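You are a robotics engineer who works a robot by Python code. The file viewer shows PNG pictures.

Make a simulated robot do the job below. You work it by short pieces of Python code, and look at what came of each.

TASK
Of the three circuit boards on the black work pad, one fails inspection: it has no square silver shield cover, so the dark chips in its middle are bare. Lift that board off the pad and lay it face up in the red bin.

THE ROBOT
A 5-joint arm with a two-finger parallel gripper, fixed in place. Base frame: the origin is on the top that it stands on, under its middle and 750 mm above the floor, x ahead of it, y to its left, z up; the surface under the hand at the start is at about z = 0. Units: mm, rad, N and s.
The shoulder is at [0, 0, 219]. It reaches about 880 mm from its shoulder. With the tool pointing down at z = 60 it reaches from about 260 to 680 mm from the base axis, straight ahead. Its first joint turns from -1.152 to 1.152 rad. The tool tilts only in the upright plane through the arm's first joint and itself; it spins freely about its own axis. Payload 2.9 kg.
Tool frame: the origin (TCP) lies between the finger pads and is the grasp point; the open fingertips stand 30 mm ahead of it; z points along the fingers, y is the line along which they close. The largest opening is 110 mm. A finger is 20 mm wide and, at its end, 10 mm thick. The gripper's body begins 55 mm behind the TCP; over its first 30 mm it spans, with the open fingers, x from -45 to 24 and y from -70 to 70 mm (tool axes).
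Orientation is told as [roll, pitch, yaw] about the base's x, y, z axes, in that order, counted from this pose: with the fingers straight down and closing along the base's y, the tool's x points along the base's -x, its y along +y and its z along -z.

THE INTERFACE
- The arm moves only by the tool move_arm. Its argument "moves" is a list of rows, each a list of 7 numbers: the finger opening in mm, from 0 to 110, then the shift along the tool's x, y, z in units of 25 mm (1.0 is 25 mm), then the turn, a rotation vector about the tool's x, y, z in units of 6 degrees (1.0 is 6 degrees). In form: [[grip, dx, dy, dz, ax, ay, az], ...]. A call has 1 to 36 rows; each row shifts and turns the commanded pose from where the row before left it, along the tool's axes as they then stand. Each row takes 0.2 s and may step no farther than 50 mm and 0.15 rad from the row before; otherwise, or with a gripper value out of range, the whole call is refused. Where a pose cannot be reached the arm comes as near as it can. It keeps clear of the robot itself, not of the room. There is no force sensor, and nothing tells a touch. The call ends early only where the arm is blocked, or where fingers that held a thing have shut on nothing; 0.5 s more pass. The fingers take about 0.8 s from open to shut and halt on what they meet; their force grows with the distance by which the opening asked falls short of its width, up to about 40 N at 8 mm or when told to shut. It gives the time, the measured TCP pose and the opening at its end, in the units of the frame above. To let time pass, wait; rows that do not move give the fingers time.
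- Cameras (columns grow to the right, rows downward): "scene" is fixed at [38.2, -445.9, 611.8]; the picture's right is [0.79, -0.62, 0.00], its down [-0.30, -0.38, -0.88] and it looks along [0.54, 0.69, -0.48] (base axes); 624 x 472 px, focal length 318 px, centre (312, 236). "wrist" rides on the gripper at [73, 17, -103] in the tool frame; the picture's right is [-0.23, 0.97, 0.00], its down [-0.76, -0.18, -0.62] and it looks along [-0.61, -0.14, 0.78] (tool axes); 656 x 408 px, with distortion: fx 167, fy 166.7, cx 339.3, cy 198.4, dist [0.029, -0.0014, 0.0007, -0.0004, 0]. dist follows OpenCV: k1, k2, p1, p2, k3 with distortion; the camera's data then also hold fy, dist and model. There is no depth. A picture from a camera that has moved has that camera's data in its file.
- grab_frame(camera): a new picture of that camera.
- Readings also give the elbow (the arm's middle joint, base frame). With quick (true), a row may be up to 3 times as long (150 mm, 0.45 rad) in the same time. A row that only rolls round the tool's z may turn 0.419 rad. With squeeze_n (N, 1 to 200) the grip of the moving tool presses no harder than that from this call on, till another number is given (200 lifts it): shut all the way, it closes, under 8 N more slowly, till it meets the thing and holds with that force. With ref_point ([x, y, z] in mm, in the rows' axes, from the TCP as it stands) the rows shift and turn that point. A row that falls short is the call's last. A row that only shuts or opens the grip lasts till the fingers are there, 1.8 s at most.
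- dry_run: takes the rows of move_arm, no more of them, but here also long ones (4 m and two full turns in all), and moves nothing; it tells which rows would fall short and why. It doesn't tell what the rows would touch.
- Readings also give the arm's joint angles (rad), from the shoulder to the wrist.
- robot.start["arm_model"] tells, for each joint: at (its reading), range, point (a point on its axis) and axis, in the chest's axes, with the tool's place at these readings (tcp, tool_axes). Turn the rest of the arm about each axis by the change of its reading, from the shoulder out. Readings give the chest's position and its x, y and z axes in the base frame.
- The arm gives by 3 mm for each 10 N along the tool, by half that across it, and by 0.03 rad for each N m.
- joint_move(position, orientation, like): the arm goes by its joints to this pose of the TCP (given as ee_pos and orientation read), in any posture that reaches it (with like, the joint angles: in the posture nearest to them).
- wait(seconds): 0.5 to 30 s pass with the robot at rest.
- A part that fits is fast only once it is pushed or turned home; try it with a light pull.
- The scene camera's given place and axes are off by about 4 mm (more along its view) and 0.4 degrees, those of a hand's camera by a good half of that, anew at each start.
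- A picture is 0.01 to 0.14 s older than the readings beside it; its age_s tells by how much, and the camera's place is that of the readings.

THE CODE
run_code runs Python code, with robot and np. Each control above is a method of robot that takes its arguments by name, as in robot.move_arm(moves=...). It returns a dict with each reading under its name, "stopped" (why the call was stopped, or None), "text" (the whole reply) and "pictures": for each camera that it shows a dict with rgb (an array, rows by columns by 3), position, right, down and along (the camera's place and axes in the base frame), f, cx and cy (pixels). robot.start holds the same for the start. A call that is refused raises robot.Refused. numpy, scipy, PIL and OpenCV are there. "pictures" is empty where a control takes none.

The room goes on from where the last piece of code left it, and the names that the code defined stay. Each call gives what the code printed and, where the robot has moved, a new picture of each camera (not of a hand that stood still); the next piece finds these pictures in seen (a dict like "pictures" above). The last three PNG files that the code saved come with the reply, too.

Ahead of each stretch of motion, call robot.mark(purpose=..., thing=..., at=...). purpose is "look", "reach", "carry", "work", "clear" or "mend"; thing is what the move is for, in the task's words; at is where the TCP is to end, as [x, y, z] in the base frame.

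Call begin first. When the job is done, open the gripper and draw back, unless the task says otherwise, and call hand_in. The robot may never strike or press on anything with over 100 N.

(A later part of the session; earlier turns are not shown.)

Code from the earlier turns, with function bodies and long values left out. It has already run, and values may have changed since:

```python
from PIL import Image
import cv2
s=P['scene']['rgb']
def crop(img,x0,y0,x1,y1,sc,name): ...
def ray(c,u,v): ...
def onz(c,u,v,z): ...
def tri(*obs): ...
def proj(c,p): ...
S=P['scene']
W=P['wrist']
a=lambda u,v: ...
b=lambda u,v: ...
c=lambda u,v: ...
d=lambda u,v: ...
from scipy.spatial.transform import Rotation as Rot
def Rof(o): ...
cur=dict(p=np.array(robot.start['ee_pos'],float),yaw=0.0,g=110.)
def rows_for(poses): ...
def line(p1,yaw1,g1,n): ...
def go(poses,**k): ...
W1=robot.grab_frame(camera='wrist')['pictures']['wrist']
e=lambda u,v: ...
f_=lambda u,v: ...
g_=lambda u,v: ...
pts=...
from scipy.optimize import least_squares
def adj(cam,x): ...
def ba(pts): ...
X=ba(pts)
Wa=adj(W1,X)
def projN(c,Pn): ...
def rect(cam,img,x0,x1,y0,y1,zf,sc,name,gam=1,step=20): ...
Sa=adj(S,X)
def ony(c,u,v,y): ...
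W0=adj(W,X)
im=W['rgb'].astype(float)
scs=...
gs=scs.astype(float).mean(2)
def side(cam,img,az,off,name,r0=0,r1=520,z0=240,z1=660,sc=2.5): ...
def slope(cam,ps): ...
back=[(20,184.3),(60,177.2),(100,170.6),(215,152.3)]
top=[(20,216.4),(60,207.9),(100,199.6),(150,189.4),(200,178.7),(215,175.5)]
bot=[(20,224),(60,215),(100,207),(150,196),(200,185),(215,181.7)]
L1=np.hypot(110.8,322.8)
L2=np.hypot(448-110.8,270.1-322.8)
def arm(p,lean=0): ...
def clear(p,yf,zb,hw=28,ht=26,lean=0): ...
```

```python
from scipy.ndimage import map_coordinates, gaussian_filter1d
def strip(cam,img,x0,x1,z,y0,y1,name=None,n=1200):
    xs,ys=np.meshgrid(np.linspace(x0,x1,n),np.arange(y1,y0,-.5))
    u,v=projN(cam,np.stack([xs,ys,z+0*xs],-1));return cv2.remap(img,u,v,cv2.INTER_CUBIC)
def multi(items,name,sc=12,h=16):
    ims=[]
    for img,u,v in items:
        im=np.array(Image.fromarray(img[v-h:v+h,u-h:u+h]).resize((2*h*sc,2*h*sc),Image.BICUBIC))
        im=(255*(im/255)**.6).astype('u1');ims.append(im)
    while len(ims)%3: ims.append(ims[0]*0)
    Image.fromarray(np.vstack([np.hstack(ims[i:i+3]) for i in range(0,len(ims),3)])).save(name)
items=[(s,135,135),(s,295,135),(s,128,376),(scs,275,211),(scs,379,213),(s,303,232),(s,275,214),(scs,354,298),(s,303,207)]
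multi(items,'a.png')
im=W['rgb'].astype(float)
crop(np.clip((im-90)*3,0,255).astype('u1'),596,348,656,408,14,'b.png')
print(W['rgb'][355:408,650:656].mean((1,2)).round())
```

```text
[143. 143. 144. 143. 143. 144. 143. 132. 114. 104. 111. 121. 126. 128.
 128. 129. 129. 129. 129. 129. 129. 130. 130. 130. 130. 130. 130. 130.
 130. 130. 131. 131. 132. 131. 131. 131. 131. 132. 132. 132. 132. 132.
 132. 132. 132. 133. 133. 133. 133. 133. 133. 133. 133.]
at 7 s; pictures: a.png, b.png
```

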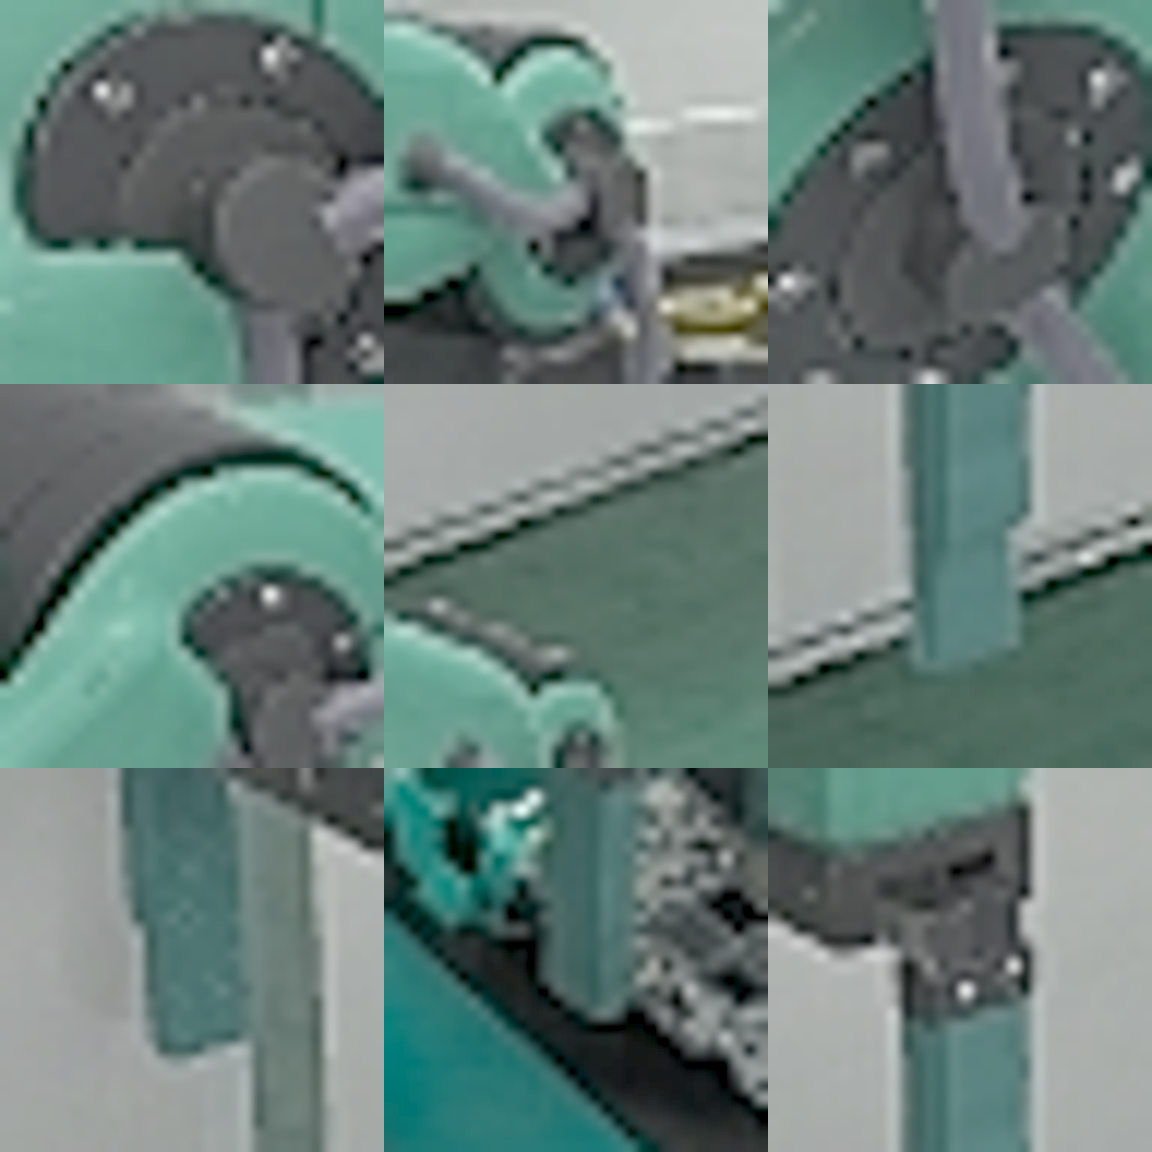

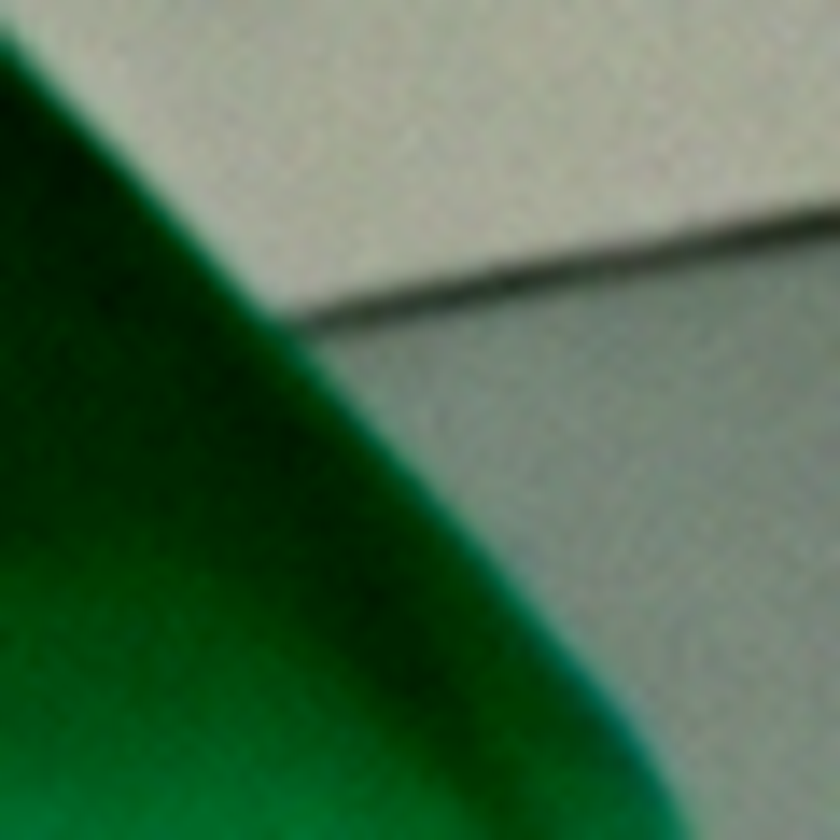

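```python
def edgepts(cam,img,y,z,xs,sign,rng=3,ch=None):
    g=img.astype(float).mean(2) if ch is None else img[...,ch].astype(float);out=[]
    for x in xs:
        p=proj(cam,[x,y,z]);t=proj(cam,[x+1,y,z])-p;t/=np.linalg.norm(t);n=np.array([-t[1],t[0]])
        if not(3<p[0]<g.shape[1]-4 and 3<p[1]<g.shape[0]-4):continue
        k=np.arange(-rng-2,rng+2.01,.1);tt=np.arange(-3,3.1,.5)
        q=p+k[:,None,None]*n+tt[None,:,None]*t
        pr=map_coordinates(g,[q[...,1],q[...,0]],order=1,mode='nearest').mean(1)
        gr=sign*gaussian_filter1d(pr,5,order=1);i=20+np.argmax(gr[20:-20])
        out.append(p+k[i]*n)
    return np.array(out)
Ls={}
Ls['top']=[(S,edgepts(Sa,scs,283,376,list(range(-70,130,25))+list(range(210,360,25))+list(range(1100,1600,60)),-1,2.5))]
print([onz(Sa,*p,0).round() for p in [(230,447),(400,326),(520,244)]],onz(W0,180,50,0),onz(W0,320,20,0))
yt=onz(W0,180,45,0)[1];print(yt)
Ls['table']=[(S,edgepts(Sa,scs,-91,0,list(range(170,260,25))+list(range(330,1300,50)),1,3,0)),
 (W,edgepts(W0,W['rgb'],-91,0,list(range(270,330,15))+list(range(440,530,15)),1,4,0)),
 (W1,edgepts(Wa,W1['rgb'],-91,0,list(range(520,700,30))+list(range(830,1100,40)),1,4,0))]
vis=[cv2.resize(i,None,fx=2,fy=2) for i in (scs,W['rgb'],W1['rgb'])]
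for k,v in Ls.items():
    for cam,pp in v:
        j=0 if cam is S else 1 if cam is W else 2
        for p in pp: cv2.circle(vis[j],tuple((p*2+.5).round().astype(int).tolist()),2,(255,0,0),-1)
        if k=='table':print(j,[onz(adj(cam,X),*p,0)[1].round(1) for p in pp])
for j in range(3):Image.fromarray(vis[j]).save('abc'[j]+'.png')
```

```text
[array([122., -98.,   0.]), array([614., -96.,   0.]), array([1337., -105.,    0.])] [ 277.75094257 -105.19959221    0.        ] [295.13814035 138.36928807   0.        ]
-100.06428751103306
0 [np.float64(-97.2), np.float64(-97.4), np.float64(-97.5), np.float64(-97.6), np.float64(-98.1), np.float64(-97.6), np.float64(-97.1), np.float64(-96.8), np.float64(-96.5), np.float64(-95.8), np.float64(-95.4), np.float64(-95.3), np.float64(-94.8), np.float64(-94.3), np.float64(-94.0), np.float64(-93.4), np.float64(-93.2), np.float64(-92.5), np.float64(-92.2), np.float64(-91.8), np.float64(-91.5), np.float64(-91.1), np.float64(-90.7), np.float64(-89.9)]
1 [np.float64(-98.5), np.float64(-98.8), np.float64(-99.1), np.float64(-99.3), np.float64(-99.4), np.float64(-99.6), np.float64(-99.5), np.float64(-99.4), np.float64(-99.3), np.float64(-99.2)]
2 [np.float64(-100.3), np.float64(-99.9), np.float64(-99.8), np.float64(-100.2), np.float64(-100.0), np.float64(-99.9), np.float64(-99.4), np.float64(-99.1), np.float64(-98.9), np.float64(-98.6), np.float64(-98.3)]
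at 7 s; pictures: a.png, b.png, c.png
```

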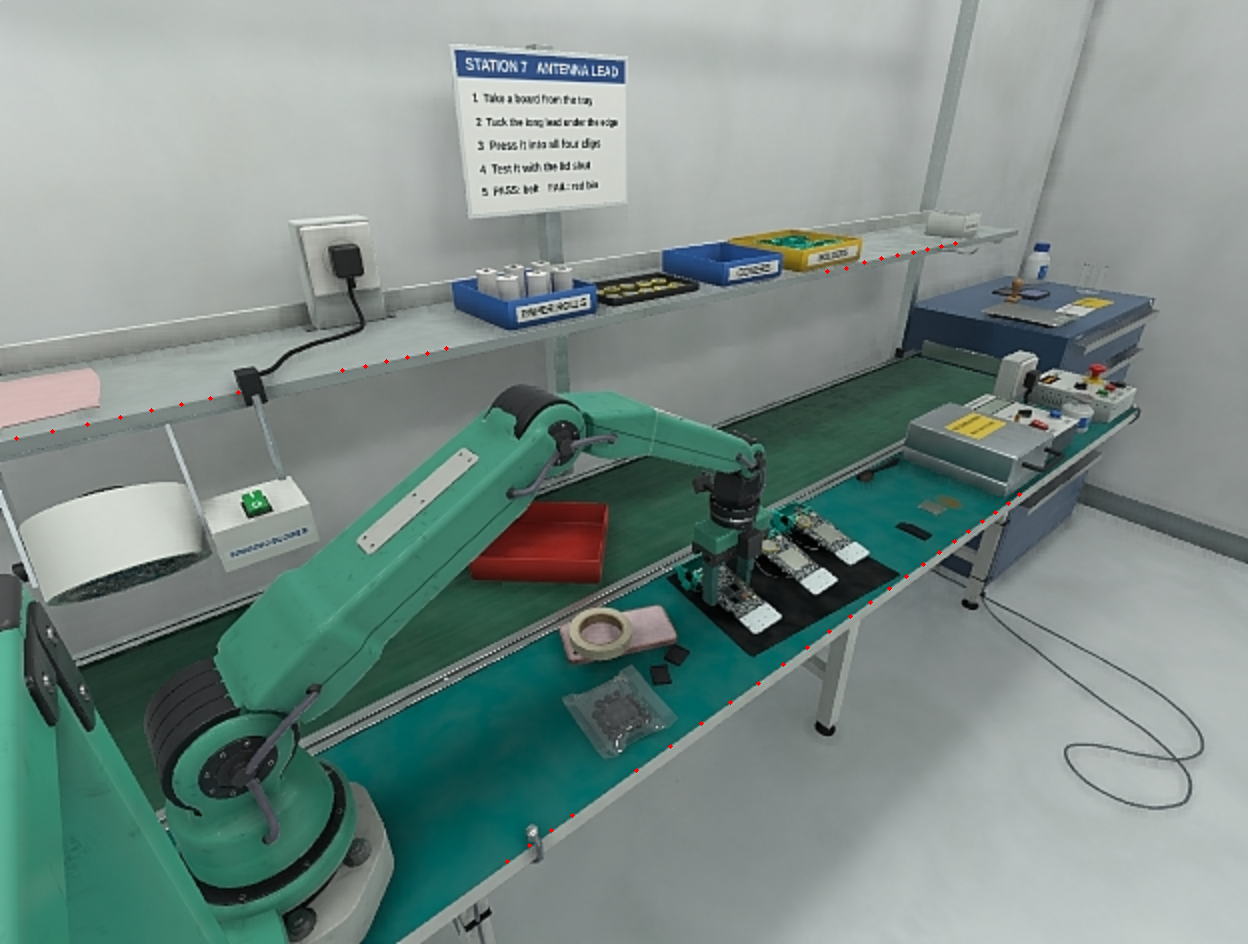

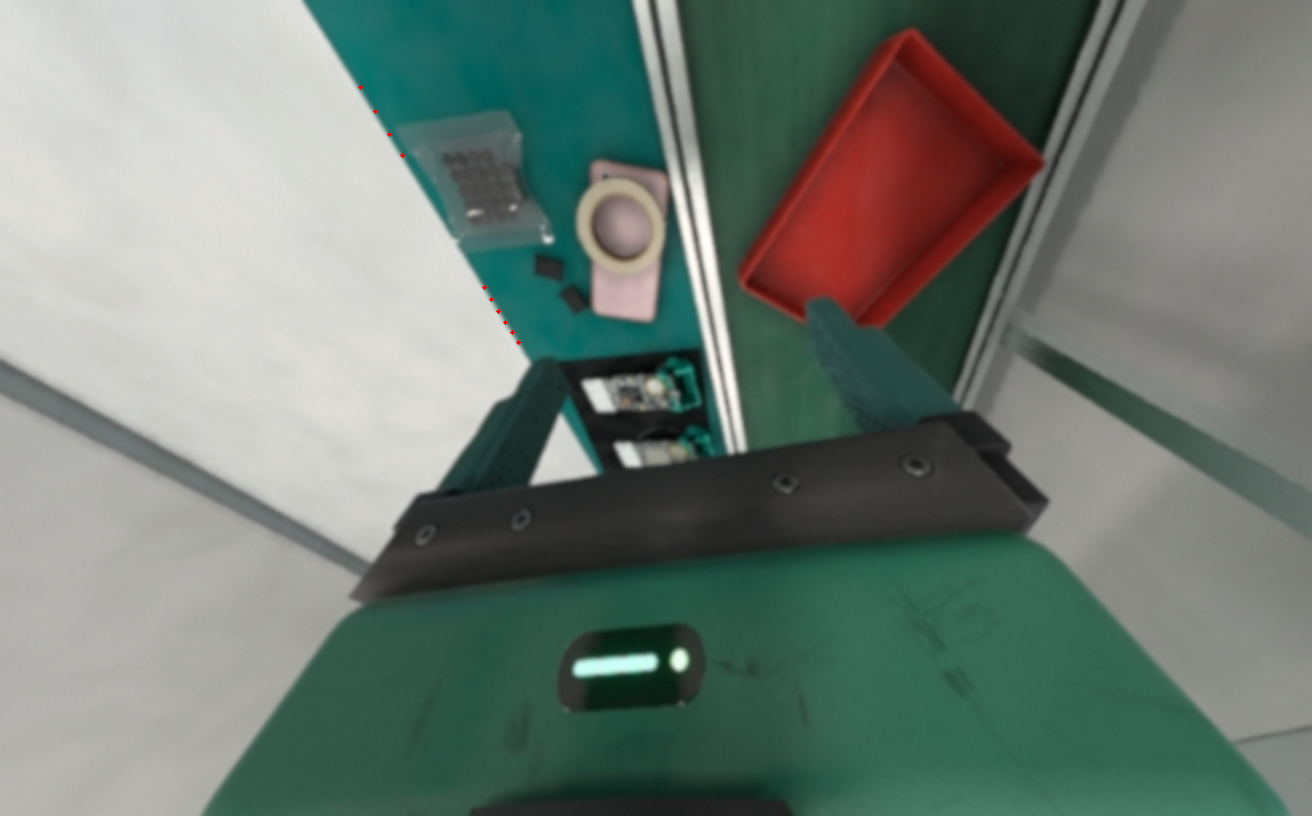

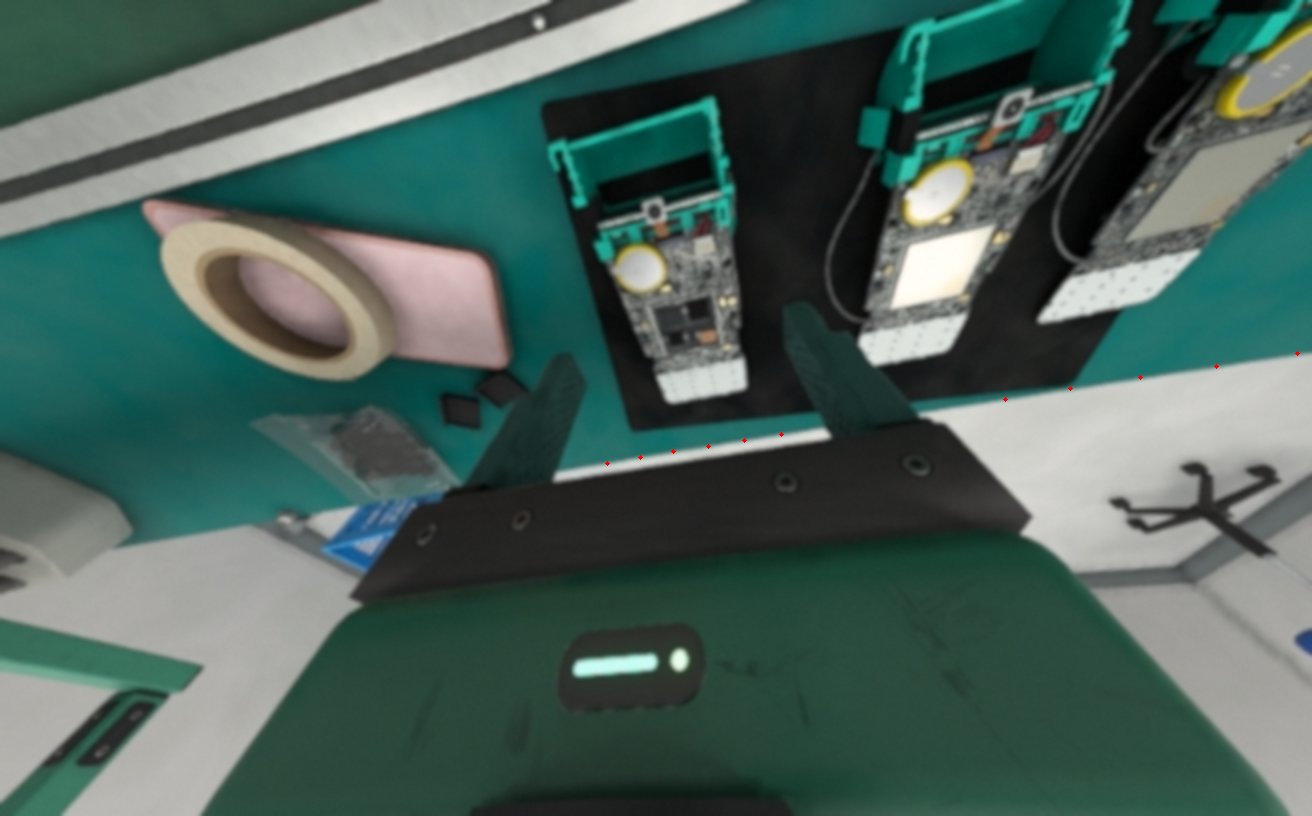

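```python
Ls['bot']=[(S,np.array(bot)+[0,.3]),(W,np.array([(596+320/14-.5,348+322/14-.5),(596+830/14-.5,348+222/14-.5)]))]
Ls['back']=[(S,np.array(back))]
keys=list(pts);N=len(keys)
def camx(cam,x):
    c2=adj(cam,x)
    if cam is W: n=x[12:18]
    elif cam is W1: n=x[18:24]
    else: return c2
    Rr=Rot.from_rotvec(n[3:]).as_matrix()
    for k in('right','down','along'):c2[k]=Rr@c2[k]
    c2['position']=c2['position']+n[:3];return c2
def res(x,pr=False):
    C={id(k):camx(k,x) for k in (S,W,W1)}
    out=list(x[:12]/np.array([4,4,6,.007,.007,.007,2.3,2.3,3.5,.004,.004,.004]))+list(x[12:24]/np.array(([.7]*3+[.002]*3)*2))
    yf,zt,zb,yb,yt,zt0,de,ds=x[24:32]
    out.append(zt0/1.)
    for k,(y,z) in dict(top=(yf,zt),bot=(yf,zb),back=(yb,zt),table=(yt,zt0)).items():
        for cam,pp in Ls[k]:
            cc=C[id(cam)];n=np.cross([1,0,0],np.array([0,y,z])-cc['position']);n/=np.linalg.norm(n)
            out+=[ray(cc,*p)[1]@n*cc['f']/.5 for p in pp]
    ax=lambda az:np.array([np.sin(az),-np.cos(az),0])
    known=[(np.array([105.4,34.1,541.5])+de*ax(.313),(142.25,138.1)),(np.array([301.0,20.3,374.2])+de*ax(.066),(283.5,223.2)),(np.array([0,0,218.6])+ds*ax(.313),(131.7,382.2)),
      ([426,73.3,257.7],(303.9,238.6)),([426,193,257.7],(275.6,220.9)),([577.8,33,9],(355.1,302.7))]
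    for p,uv in known:
        e_=proj(C[id(S)],p)-uv;out+=list(e_/.6)
        if pr:print(e_.round(1),(proj(S,p)-uv).round(1))
    for i,k in enumerate(keys):
        for cam,u,v in pts[k]: out+=list((proj(C[id(cam)],x[32+3*i:35+3*i])-[u,v])/.6)
    return np.array(out)
x0=np.concatenate([X[:12],np.zeros(12),[283,376,362,505,-99,0,60,60],X[12:]])
o=least_squares(res,x0,x_scale='jac',diff_step=None);X2=o.x
sd=np.sqrt(np.diag(np.linalg.inv(o.jac.T@o.jac)))
np.set_printoptions(suppress=True)
print(o.cost,X2[:24].round(4));print(X2[24:32].round(1),sd[24:32].round(1));res(X2,True)
for i,k in enumerate(keys):print(k,X2[32+3*i:35+3*i].round(1),sd[32+3*i:35+3*i].round(1))
```

```text
16.284597185205122 [ 1.6719 -4.552  -9.5455  0.0029  0.002   0.0064  0.4615 -0.6847  1.8881
  0.003  -0.0008  0.001  -0.1128 -0.308   0.0488 -0.001   0.0007 -0.0001
  0.3508 -0.1196 -0.1463  0.0001 -0.0011 -0.0003]
[256.8 388.7 374.1 473.6 -99.4  -0.1  49.4  57.2] [ 7.4  2.4  2.3 11.3  0.9  0.8  1.9  1.6]
[ 0.5 -0.5] [-1.  -8.9]
[-0.7  0.3] [ 0.5 -3.7]
[-0.3  0.4] [-2.8 -2.3]
[ 0.2 -0.1] [ 1.4 -3.1]
[0.8 0.2] [ 1.8 -2.9]
[0.6 0.1] [ 1.8 -1.5]
w_end_near [589.1 -43.5   3.8] [1.2 1.3 1.5]
w_end_far [649.9 -41.6   4.9] [1.3 1.3 1.6]
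w_in_near [588.9 -11.   10. ] [1.1 1.2 1.6]
w_in_far [649.4 -10.5  11.2] [1.3 1.3 1.7]
coin [603.8  63.7  30.7] [1.1 1.1 1.7]
orange [628.4  13.6  18.4] [1.2 1.2 1.7]
padc [577.1 131.8   1.8] [1.1 1.1 1.9]
padc2 [552.8 -66.    2.2] [1.3 1.4 1.5]
g_far_top [648.4 116.   28.3] [1.2 1.1 2.2]
g_near_top [588.  116.4  30.3] [1.1 1.1 1.8]
cam [617.8  87.2  38.2] [1.1 1.  1.9]
conn [636.1  67.   30.4] [1.2 1.1 1.9]
blk1 [476.8  -2.1   3.1] [1.1 1.1 1.4]
blk2 [436.6 -13.8   3.8] [1.1 1.1 1.4]
r1 [340.6 325.1  42. ] [1.1 2.5 3.7]
r2 [448.3 445.2  41.7] [2.5 5.7 6.1]
r3 [492.3 191.5  38.6] [1.9 1.7 3.2]
b1 [341.  325.4  -3.7] [1.1 2.5 3.9]
b3 [492.7 193.2  -5.1] [2.  1.8 3.5]
f2 [449.2 440.6   3.5] [2.4 5.2 6.1]
at 7 s; pictures: none, as the robot has not moved
```

```python
def Rtool(p,yaw,lean):
    az=np.arctan2(p[1],p[0]);t=np.array([-np.sin(az),np.cos(az),0])
    return Rot.from_rotvec(-lean*t).as_matrix()@Rof([0,0,yaw])
print(Rtool([500,0,0],0,.3)[:,2])
# points in tool frame: x = towards green end, y = closing axis, z = down
B=[]
for x in np.linspace(-84,29,16):
    for y in np.linspace(-32,32,7): B.append([x,y,min(37,37-.19*(x+84)+4)])
for x in np.linspace(29,80,7):
    for y in np.linspace(-38,34,7):
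        for z in (37,22,7):B.append([x,y,z])
B=np.array(B)
def fing(g): return np.array([[x,s_*(g/2+t),z] for x in(-10,10) for s_ in(-1,1) for t,z in[(0,30),(10,30),(11,12),(17,10),(17,-10),(17,-30)]])
print(Rof([0,0,-np.pi/2]).round())
BIN=dict(c=np.array([470.7,319]),a=np.radians(-41.2),L=101,Wd=82,rim=42)
def binclear(p,yaw,lean,Q):
    w=np.array(p)+Q@Rtool(p,yaw,lean).T;q=w[:,:2]-BIN['c'];a_=BIN['a']
    l=np.abs(q@[np.cos(a_),np.sin(a_)])-(BIN['L']-1.5);m=np.abs(q@[-np.sin(a_),np.cos(a_)])-(BIN['Wd']-1.5)
    sd_=np.abs(np.hypot(np.maximum(l,0),np.maximum(m,0))+np.minimum(np.maximum(l,m),0))-1.5
    dz=w[:,2]-BIN['rim']
    return (np.hypot(np.maximum(sd_,0),np.maximum(dz,0))+np.minimum(np.maximum(sd_,dz),0)).min(),w[:,2].min(),-(np.maximum(l,m).max()+1.5)
def shelf(p,lean,yf=257,zb=373,hw=27,ht=20):
    az,el,k,w=arm(p,lean);t=np.linspace(0,1,80)[:,None]
    q=np.vstack([k+(w-k)*t,el+(k-el)*t])
    rf=(yf-hw*np.cos(az))/max(np.sin(az),1e-3)
    return (np.hypot(np.maximum(rf-q[:,0],0),np.maximum(zb-q[:,1],0))-ht).min()
Q=np.vstack([B,fing(60)])
ul=np.array([np.cos(BIN['a']),np.sin(BIN['a'])]);um=np.array([-ul[1],ul[0]])
for lean in (0,5,10,20,30,40):
  for yaw in (-51,-41,-31):
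    best=None;ln=np.radians(lean);yw=np.radians(yaw)
    for dl in np.arange(-10,25,2.):
      for dm in np.arange(-60,0,2.):
        p=np.array([*(BIN['c']+dl*ul+dm*um),100]);c1,zl,ins=binclear(p,yw,ln,Q)
        if ins<8:continue
        p[2]+=42-zl;s1=shelf(p,ln);p2=p-[0,0,40]
        if best is None or s1>best[0]:best=(round(s1),round(shelf(p2,ln)),p.round(),dl,dm)
    print(lean,yaw,best)
```

```text
[ 0.29552021  0.         -0.95533649]
[[-0.  1.  0.]
 [ 1.  0.  0.]
 [ 0.  0. -1.]]
0 -51 (-13, 5, array([456., 302.,  79.]), np.float64(0.0), np.float64(-22.0))
0 -41 (-11, 8, array([459., 300.,  79.]), np.float64(4.0), np.float64(-22.0))
0 -31 (-15, 4, array([459., 305.,  79.]), np.float64(0.0), np.float64(-18.0))
5 -51 (-11, 7, array([458., 304.,  83.]), np.float64(0.0), np.float64(-20.0))
5 -41 (-10, 9, array([461., 301.,  84.]), np.float64(4.0), np.float64(-20.0))
5 -31 (-12, 6, array([458., 304.,  85.]), np.float64(0.0), np.float64(-20.0))
10 -51 (-7, 11, array([459., 305.,  86.]), np.float64(0.0), np.float64(-18.0))
10 -41 (-6, 13, array([462., 303.,  89.]), np.float64(4.0), np.float64(-18.0))
10 -31 (-9, 10, array([459., 305.,  90.]), np.float64(0.0), np.float64(-18.0))
20 -51 (5, 22, array([460., 310.,  92.]), np.float64(-2.0), np.float64(-14.0))
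20 -41 (6, 25, array([462., 306.,  97.]), np.float64(2.0), np.float64(-16.0))
20 -31 (1, 19, array([460., 310., 100.]), np.float64(-2.0), np.float64(-14.0))
30 -51 (26, 42, array([460., 310.,  96.]), np.float64(-2.0), np.float64(-14.0))
30 -41 (24, 41, array([461., 308., 103.]), np.float64(0.0), np.float64(-14.0))
30 -31 (19, 36, array([458., 311., 108.]), np.float64(-4.0), np.float64(-14.0))
40 -51 (50, 62, array([460., 310.,  99.]), np.float64(-2.0), np.float64(-14.0))
40 -41 (47, 60, array([460., 310., 107.]), np.float64(-2.0), np.float64(-14.0))
40 -31 (43, 57, array([458., 311., 114.]), np.float64(-4.0), np.float64(-14.0))
at 7 s; pictures: none, as the robot has not moved
```

```python
cur['lean']=0.
def rows2(poses):
    p=cur['p'].copy();R=Rtool(p,cur['yaw'],cur['lean']);rows=[]
    for q,y,l,g in poses:
        R2=Rtool(q,y,l)
        rows.append([float(g),*map(float,R.T@(q-p)/25),*map(float,np.degrees(Rot.from_matrix(R.T@R2).as_rotvec())/6)])
        p,R=np.array(q,float),R2
    return rows
def go2(poses,**k):
    r=robot.move_arm(moves=rows2(poses),**k)
    q,y,l,g=poses[-1];cur.update(p=np.array(q,float),yaw=y,lean=l,g=g)
    print(r['stopped']);print(r['text']);return r
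ss=lambda t:(lambda t:t*t*(3-2*t))(np.clip(t,0,1))
def bez(Ps,t):
    Ps=np.array(Ps,float)
    while len(Ps)>1:Ps=Ps[:-1]*(1-t)+Ps[1:]*t
    return Ps[0]
body=np.array([[x,y,z] for x in(-45,-10,24) for y in np.linspace(-70,70,15) for z in(-55,-70,-85)])
QQ=np.vstack([Q,body])
n=18;carry=[]
for i in range(1,n+1):
    t=ss(i/n)
    carry.append((bez([cur['p'],[617,42,140],[540,190,135],[460,309,118]],t),np.radians(-90+45*ss((i/n-.15)/.85)),np.radians(35*ss((i/n-.22)/.72)),0))
for (p,y,l,g),row in zip(carry,rows2(carry)):
    print(p.round(),round(np.degrees(y)),round(np.degrees(l)),np.round(binclear(p,y,l,QQ)[:2]),round(shelf(p,l)),round(shelf(p,l,240,375)),round(np.linalg.norm(row[1:4])*25),round(np.radians(np.linalg.norm(row[4:])*6),3))
print(robot.dry_run(moves=rows2(carry))['text'])
def camat(p,y,l):
    R=Rtool(p,y,l);c_=dict(W);Rs=Rof(robot.start['orientation'])
    for k in('right','down','along'):c_[k]=R@Rs.T@W[k]
    c_['position']=p+R@[73,17,-103];return c_
cc=camat(*carry[-1][:3]);print(cc['position'],[proj(cc,[x,257,374]).round() for x in(600,800,1000,1300,1700)])
```

```text
[617.  42.  42.] -90 0 [110.   5.] 2749 2500 3 0.0
[617.  43.  49.] -90 0 [110.  12.] 2710 2463 7 0.0
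[616.  44.  60.] -90 0 [108.  23.] 2567 2330 11 0.001
[613.  49.  72.] -89 0 [103.  35.] 2273 2059 14 0.015
[609.  57.  85.] -87 1 [94. 48.] 1860 1676 16 0.034
[603.  69.  98.] -85 2 [82. 59.] 1414 1265 19 0.055
[594.  85. 108.] -81 5 [67. 68.] 1016 897 22 0.073
[582. 106. 117.] -78 8 [51. 74.] 701 607 25 0.087
[568. 131. 123.] -73 12 [38. 78.] 469 394 29 0.097
[553. 158. 126.] -69 16 [37. 78.] 306 245 31 0.102
[537. 186. 128.] -65 20 [37. 77.] 195 146 33 0.104
[520. 214. 127.] -60 24 [41. 74.] 123 86 32 0.101
[504. 240. 126.] -56 27 [42. 70.] 82 57 31 0.094
[490. 263. 124.] -53 30 [40. 66.] 62 40 27 0.083
[478. 282. 122.] -50 33 [38. 63.] 49 27 23 0.068
[468. 297. 120.] -47 34 [38. 60.] 39 18 17 0.049
[462. 306. 118.] -46 35 [30. 58.] 32 12 11 0.028
[460. 309. 118.] -45 35 [27. 57.] 30 9 4 0.009
every row is in reach
[370.9682594  339.43301878 203.87304894] [array([904., 663.]), array([647., 374.]), array([590., 313.]), array([559., 281.]), array([542., 263.])]
at 7 s; pictures: scene, wrist
```

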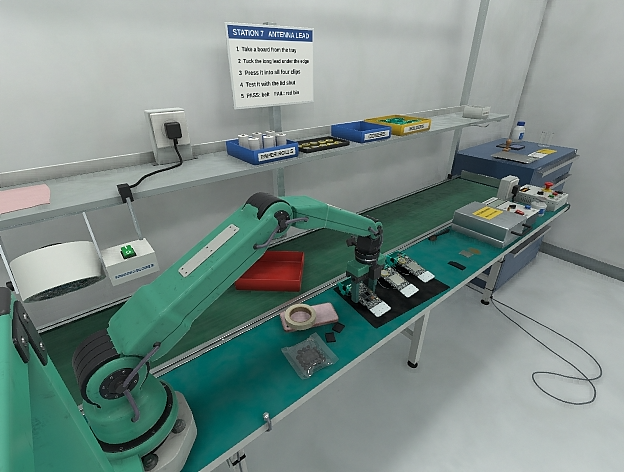

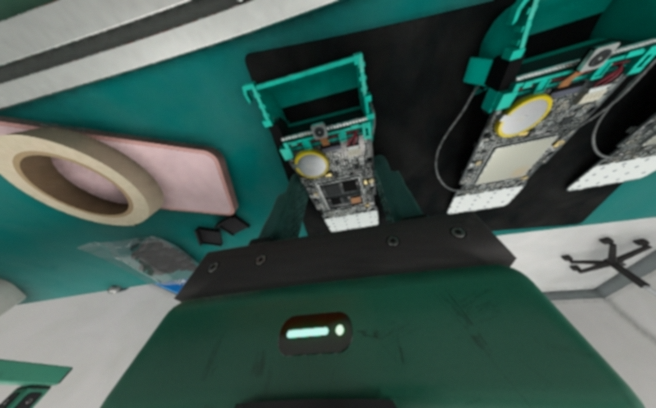

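```python
carry=[]
for i in range(1,n+1):
    t=ss(i/n)
    carry.append((bez([cur['p'],[617,42,140],[540,190,135],[462,306,116]],t),np.radians(-90+46*ss((i/n-.15)/.85)),np.radians(35*ss((i/n-.22)/.72)),0))
robot.mark(purpose="carry",thing="circuit board without a shield cover, to the red bin",at=[462,306,116])
r=go2(carry)
W4=robot.grab_frame(camera='wrist')['pictures']['wrist'];S4=robot.grab_frame(camera='scene')['pictures']['scene']
crop(W4['rgb'],0,0,656,408,2,'a.png');crop(S4['rgb'],180,140,340,310,6,'b.png')
```

```text
None
time_s: 11.6
ee_pos: [461.8, 305.5, 115.9]
orientation: [0.597, -0.124, -0.807]
gripper_width: 59.3
joint angles: [-0.585, 0.48, 0.0, 1.899, 0.0, 0.154, 1.353]
elbow: [151.4, 102.9, 509.1]
joints allow a turn about the tool's z of: [1.571, -4.363]
chest position: [0.5, 0.2, 218.3]
chest axes: [[1.0, 0.0, 0.0], [0.0, 1.0, 0.0], [0.0, 0.0, 1.0]]
at 12 s; pictures: scene, wrist, a.png, b.png
```

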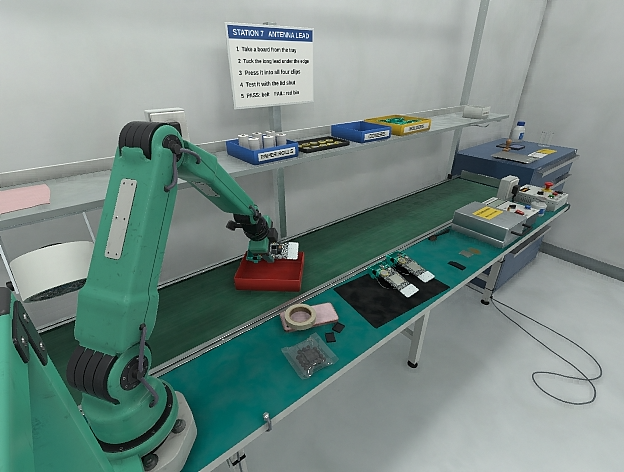

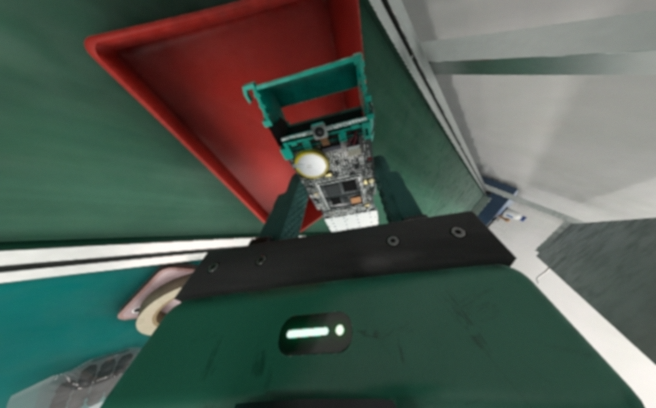

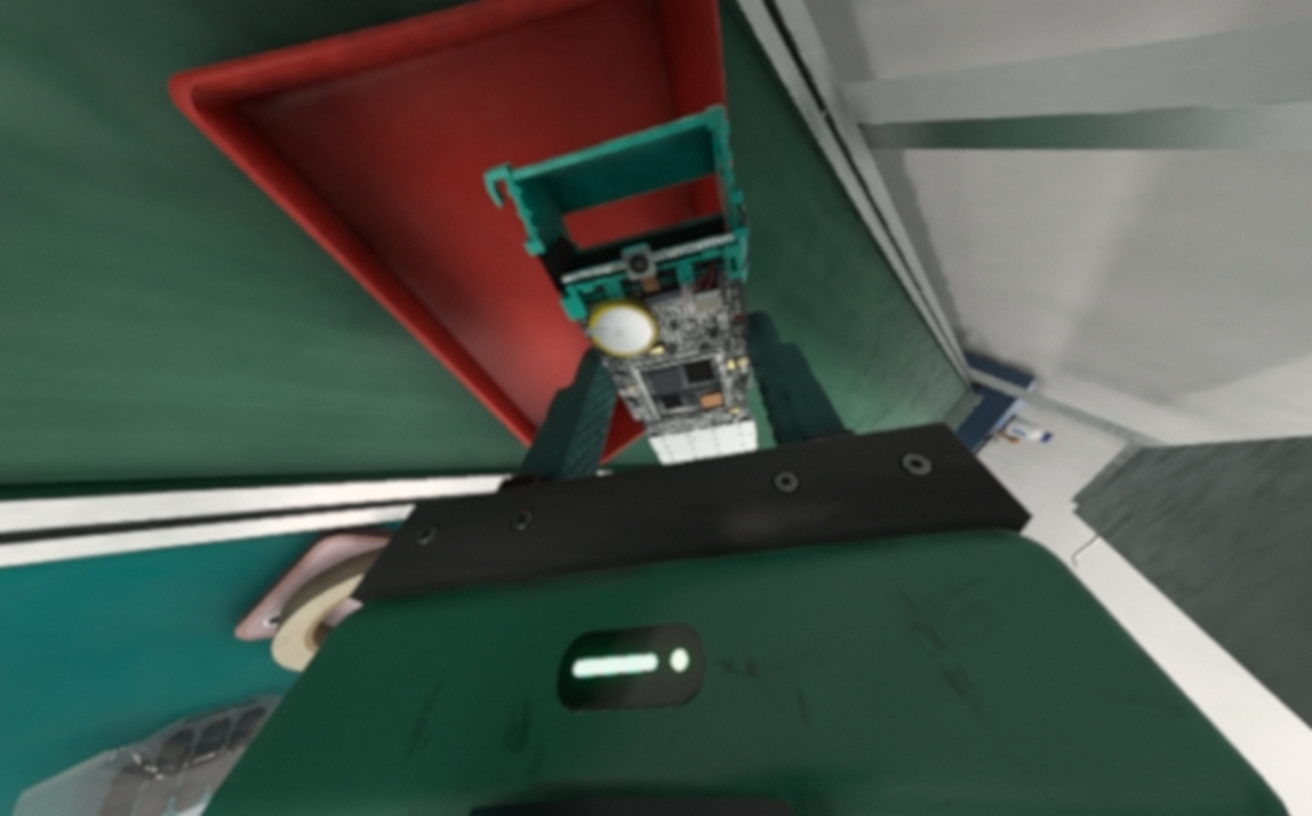

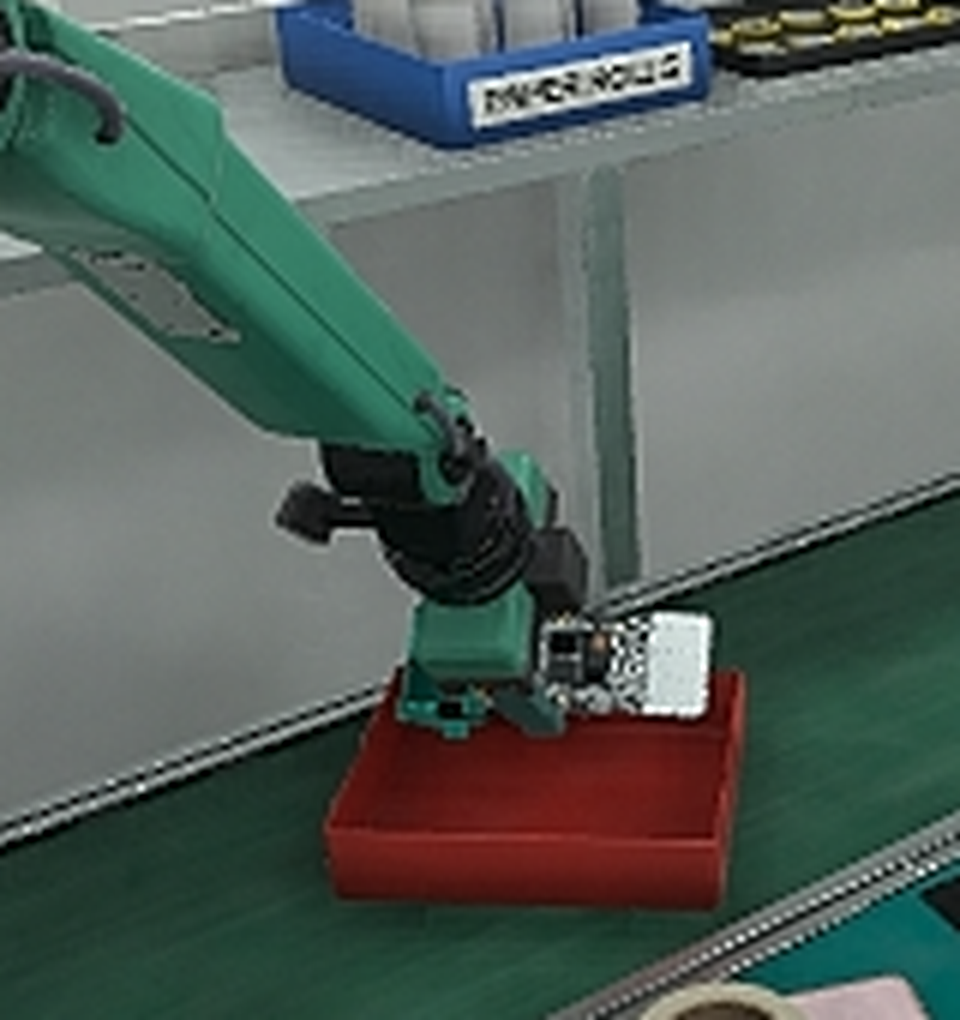

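```python
W4a=adj(W4,X2);Sb=adj(S,X2);Wb=camx(W,X2)
ep=edgepts(W4a,W4['rgb'],257,374,range(820,1400,60),1,5)
ep2=edgepts(W4a,W4['rgb'],257,374,range(820,1400,60),-1,5)
print([onz(W4a,*p,373)[1].round(1) for p in ep]);print([onz(W4a,*p,373)[1].round(1) for p in ep2])
print(onz(W4a,655,364,373),onz(W4a,655,217.5,373))
crop((255*(W4['rgb']/255)**.6).astype('u1'),70,0,390,250,4,'a.png')
crop((255*(W['rgb']/255)**.6).astype('u1'),355,5,535,175,6,'b.png')
```

```text
[np.float64(256.4), np.float64(251.8), np.float64(263.0), np.float64(256.2), np.float64(255.6), np.float64(245.9), np.float64(263.1), np.float64(260.8), np.float64(257.8), np.float64(265.0)]
[np.float64(262.4), np.float64(256.2), np.float64(260.4), np.float64(259.7), np.float64(264.6), np.float64(258.0), np.float64(270.2), np.float64(271.3), np.float64(272.5), np.float64(273.6)]
[806.41834854 276.31697338 373.        ] [1178.64446805  508.47101435  373.        ]
at 12 s; pictures: a.png, b.png
```

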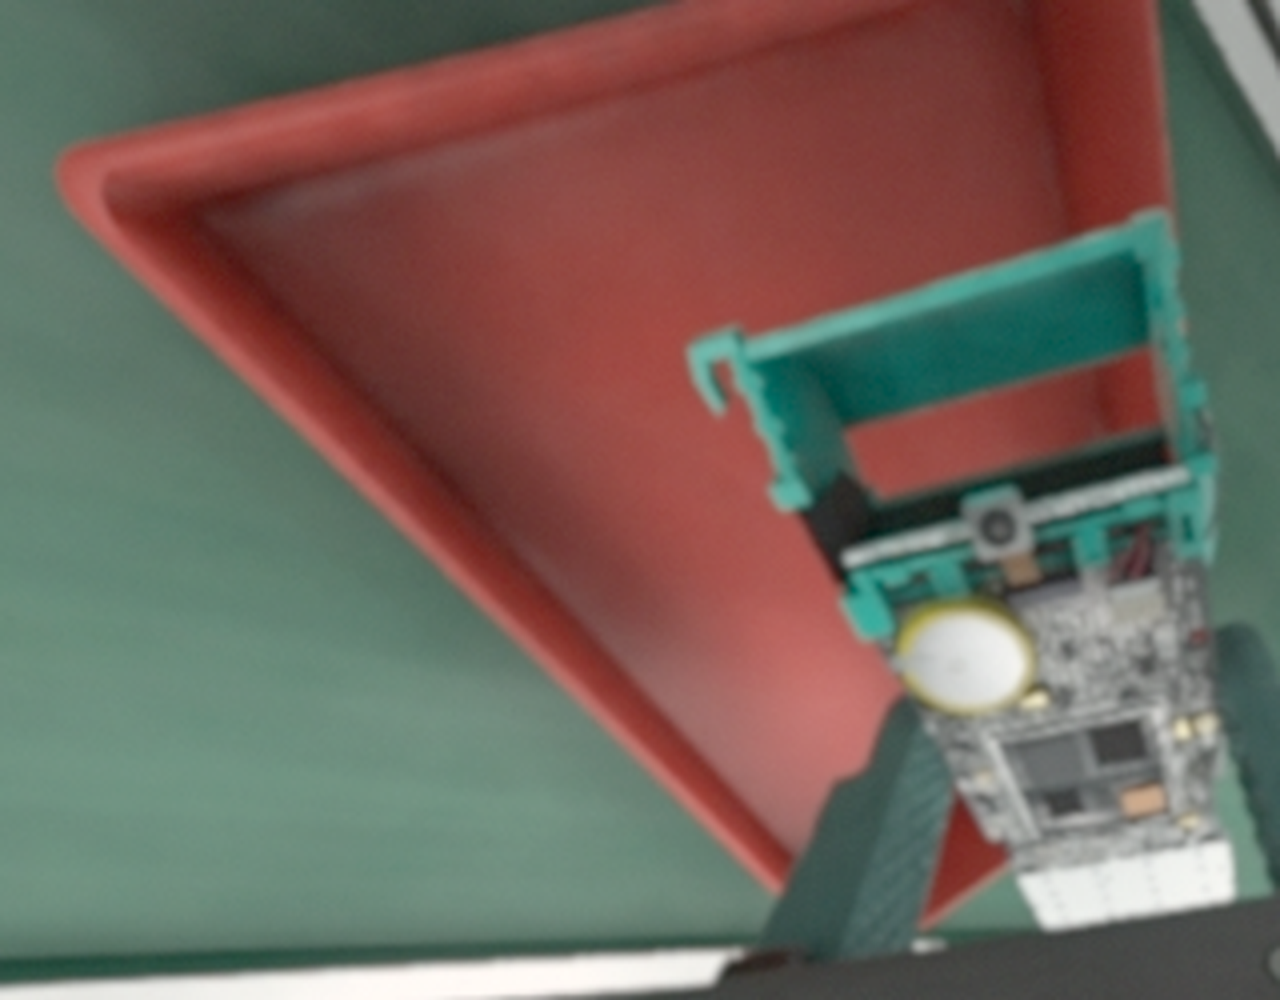

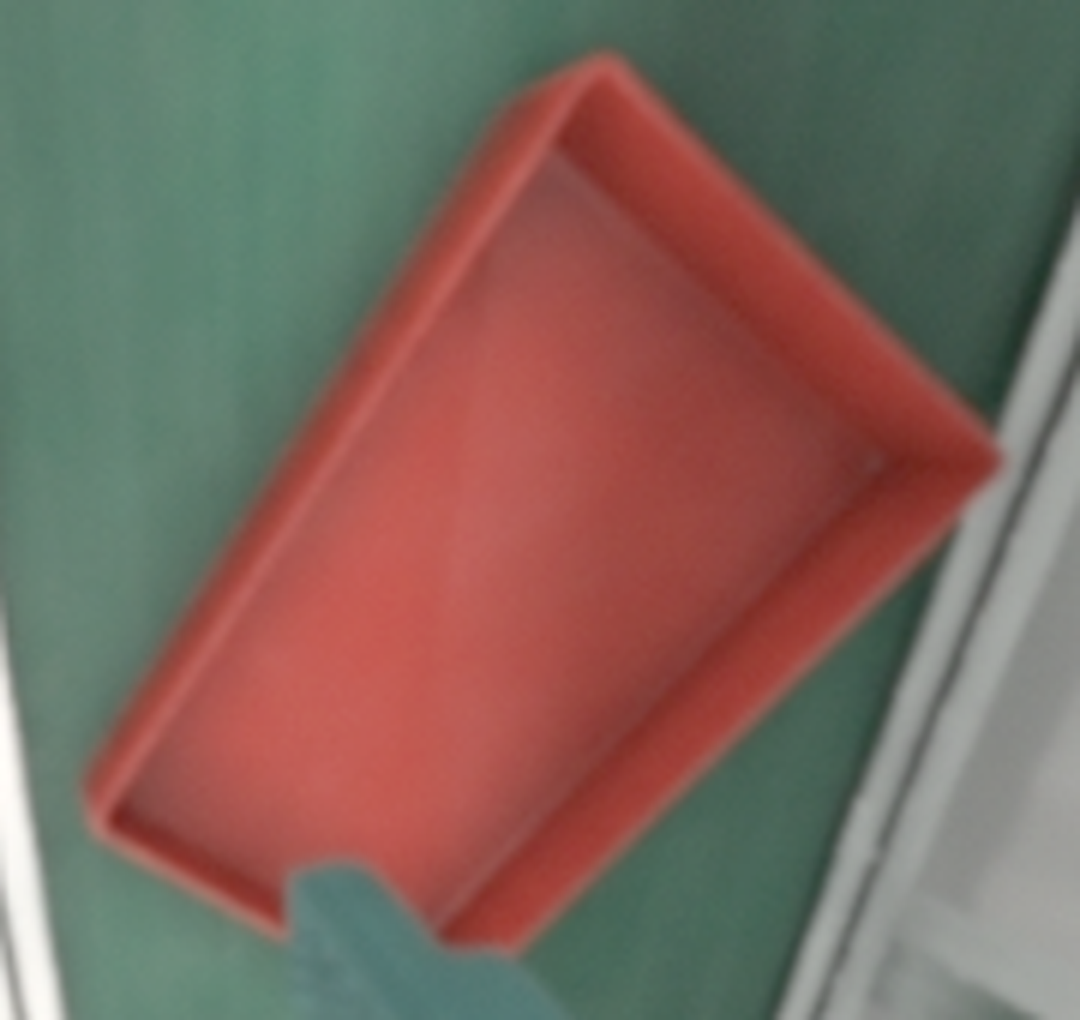

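```python
h=lambda u,v:(W4a,70+u/4-.5,v/4-.5)
d2=lambda u,v:(Wb,*d(u,v)[1:])
b2=lambda u,v:(Sb,*b(u,v)[1:])
# (wall, kind, obs): wall 0: -l, 1: +m, 2: +l, 3: -m
E=[(0,'f',[h(300,185),h(620,92),h(930,10),d2(565,158),d2(720,302),d2(872,445)]),
(1,'f',[h(1025,20),h(1064,215),h(1102,400),d2(860,490),d2(650,695),d2(450,900),b2(250,241),b2(620,251)]),
(3,'f',[h(300,320),h(540,578),h(770,830)]),
(0,'o',[h(120,134),h(400,62),h(640,8),d2(660,100),d2(820,258),d2(970,418)]),
(1,'o',[h(1160,30),h(1171,200),d2(950,528),d2(750,720),d2(540,935),b2(400,164),b2(640,171)]),
(3,'o',[h(100,245),h(400,532),h(750,868)]),
(2,'o',[h(935,926),h(1000,877),d2(120,847),d2(270,936),b2(668,250),b2(648,380)])]
def rb(x):
    cx,cy,an,L,Wd,rim,fl,th=x;ul=np.array([np.cos(an),np.sin(an),0]);um=np.array([-ul[1],ul[0],0]);out=[(th-4)/1.5]
    for wl,kind,obs in E:
        nn=[-ul,um,ul,-um][wl];dd=(L if wl%2==0 else Wd)-(th if kind=='f' else 0)
        p=np.array([cx,cy,fl if kind=='f' else rim])+nn*dd;t=np.cross(nn,[0,0,1])
        for cam,u,v in obs:
            o_,r_=ray(cam,u,v);m=np.cross(t,p-o_);m/=np.linalg.norm(m);out.append(m@r_*cam['f']/.6)
    return out
ob=least_squares(rb,[470.7,319,-.72,101,82,42,3,4]);print(ob.x.round(3),np.sqrt(np.diag(np.linalg.inv(ob.jac.T@ob.jac))).round(2),np.round(ob.fun,1))
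print(tri(h(200,210),d2(553,148)),tri(h(105,185),d2(606,72)))
```

```text
[471.567 319.598  -0.722 103.014  84.776  41.678   2.146   4.671] [0.48 0.4  0.   0.49 0.6  0.98 1.59 0.45] [ 0.4 -0.2  0.9 -0.4  0.3  0.5  0.3  0.   0.7  1.9  0.3 -1.9 -3.2  0.
 -0.2 -0.3 -0.5 -0.4 -0.9  0.4 -0.1  0.1  0.3 -0.6  0.8 -0.4 -0.5 -1.
  0.3 -0.1 -0.4  0.7  0.7 -0.6  0.5 -0.2 -1.   0.2  0.5  0.2]
(array([350.6, 325.4,  22.8]), [2.5, 2.5]) (array([343.7, 325.3,  41.8]), [0.7, 0.7])
at 12 s; pictures: none, as the robot has not moved
```

```python
BIN=dict(c=ob.x[:2],a=ob.x[2],L=ob.x[3]-1.7,Wd=ob.x[4]-1.7,rim=42)
fin=np.array([460.5,303.5,39.]);n=14;low=[]
for i in range(1,n+1):
    t=i/n;l=np.radians(35*(1-ss((t-.12)/.8)));y=np.radians(-44+2.7*ss(t*1.5))
    p=cur['p']+(fin-cur['p'])*ss(t);p[:2]+=np.array([-1,2.5])*np.sin(np.pi*t)
    zl0=binclear(cur['p'],cur['yaw'],cur['lean'],QQ)[1]
    want=2+(zl0-2)*(1-ss(t))**1.25
    p[2]+=want-binclear(p,y,l,QQ)[1]
    low.append((p,y,l,0))
for (p,y,l,g),row in zip(low,rows2(low)):
    print(p.round(1),round(np.degrees(y)),round(np.degrees(l)),np.round(binclear(p,y,l,QQ)[:2],1),round(shelf(p,l,275,370)),round(np.linalg.norm(row[1:4])*25),round(np.radians(np.linalg.norm(row[4:])*6),3))
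print(robot.dry_run(moves=rows2(low))['text'])
```

```text
[461.8 306.5 115.1] -44 35 [28.5 53.5] 55 1 0.001
[461.5 306.9 112.5] -44 35 [27.2 50.9] 56 3 0.004
[461.2 307.3 108.1] -43 34 [25.6 46.9] 54 4 0.023
[460.9 307.5 102.2] -43 31 [24.3 41.8] 50 6 0.045
[460.7 307.5  94.8] -43 28 [18.2 36.1] 44 7 0.062
[460.4 307.5  86.5] -42 23 [12.8 30.1] 38 8 0.074
[460.2 307.2  77.4] -42 19 [11.7 24.1] 32 9 0.08
[460.1 306.9  68.2] -41 14 [12.2 18.4] 27 9 0.082
[460.  306.5  59.4] -41 10 [12.6 13.2] 23 9 0.078
[460.  306.   51.5] -41 6 [13.   8.9] 22 8 0.069
[460.1 305.4  45.2] -41 3 [13.1  5.6] 22 6 0.055
[460.1 304.7  41. ] -41 1 [12.9  3.4] 22 4 0.035
[460.3 304.1  39.3] -41 0 [12.5  2.3] 23 2 0.011
[460.5 303.5  39. ] -41 0 [12.  2.] 24 1 0.0
every row is in reach
at 12 s; pictures: scene, wrist
```

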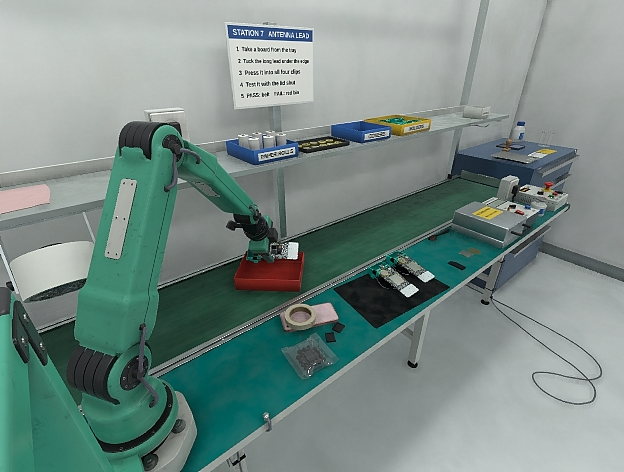

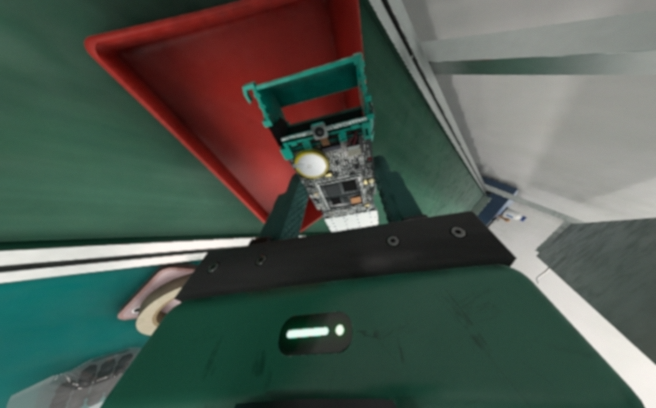

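```python
for p,y,l,g in low[-4:]: p[:2]=[460.3,305.3]
robot.mark(purpose="carry",thing="circuit board without a shield cover, into the red bin",at=[460.3,305.3,39])
r=go2(low)
W5=robot.grab_frame(camera='wrist')['pictures']['wrist'];S5=robot.grab_frame(camera='scene')['pictures']['scene']
crop(W5['rgb'],220,0,460,240,5,'a.png');crop(S5['rgb'],180,140,340,310,6,'b.png')
```

```text
None
time_s: 14.9
ee_pos: [460.9, 304.5, 39.2]
orientation: [-0.001, 0.001, -0.723]
gripper_width: 59.3
joint angles: [-0.585, 0.82, 0.0, 1.424, 0.0, 0.899, 1.306]
elbow: [224.3, 146.8, 430.7]
joints allow a turn about the tool's z of: [1.571, -4.189]
chest position: [0.5, 0.2, 218.3]
chest axes: [[1.0, 0.0, 0.0], [0.0, 1.0, 0.0], [0.0, 0.0, 1.0]]
at 15 s; pictures: scene, wrist, a.png, b.png
```

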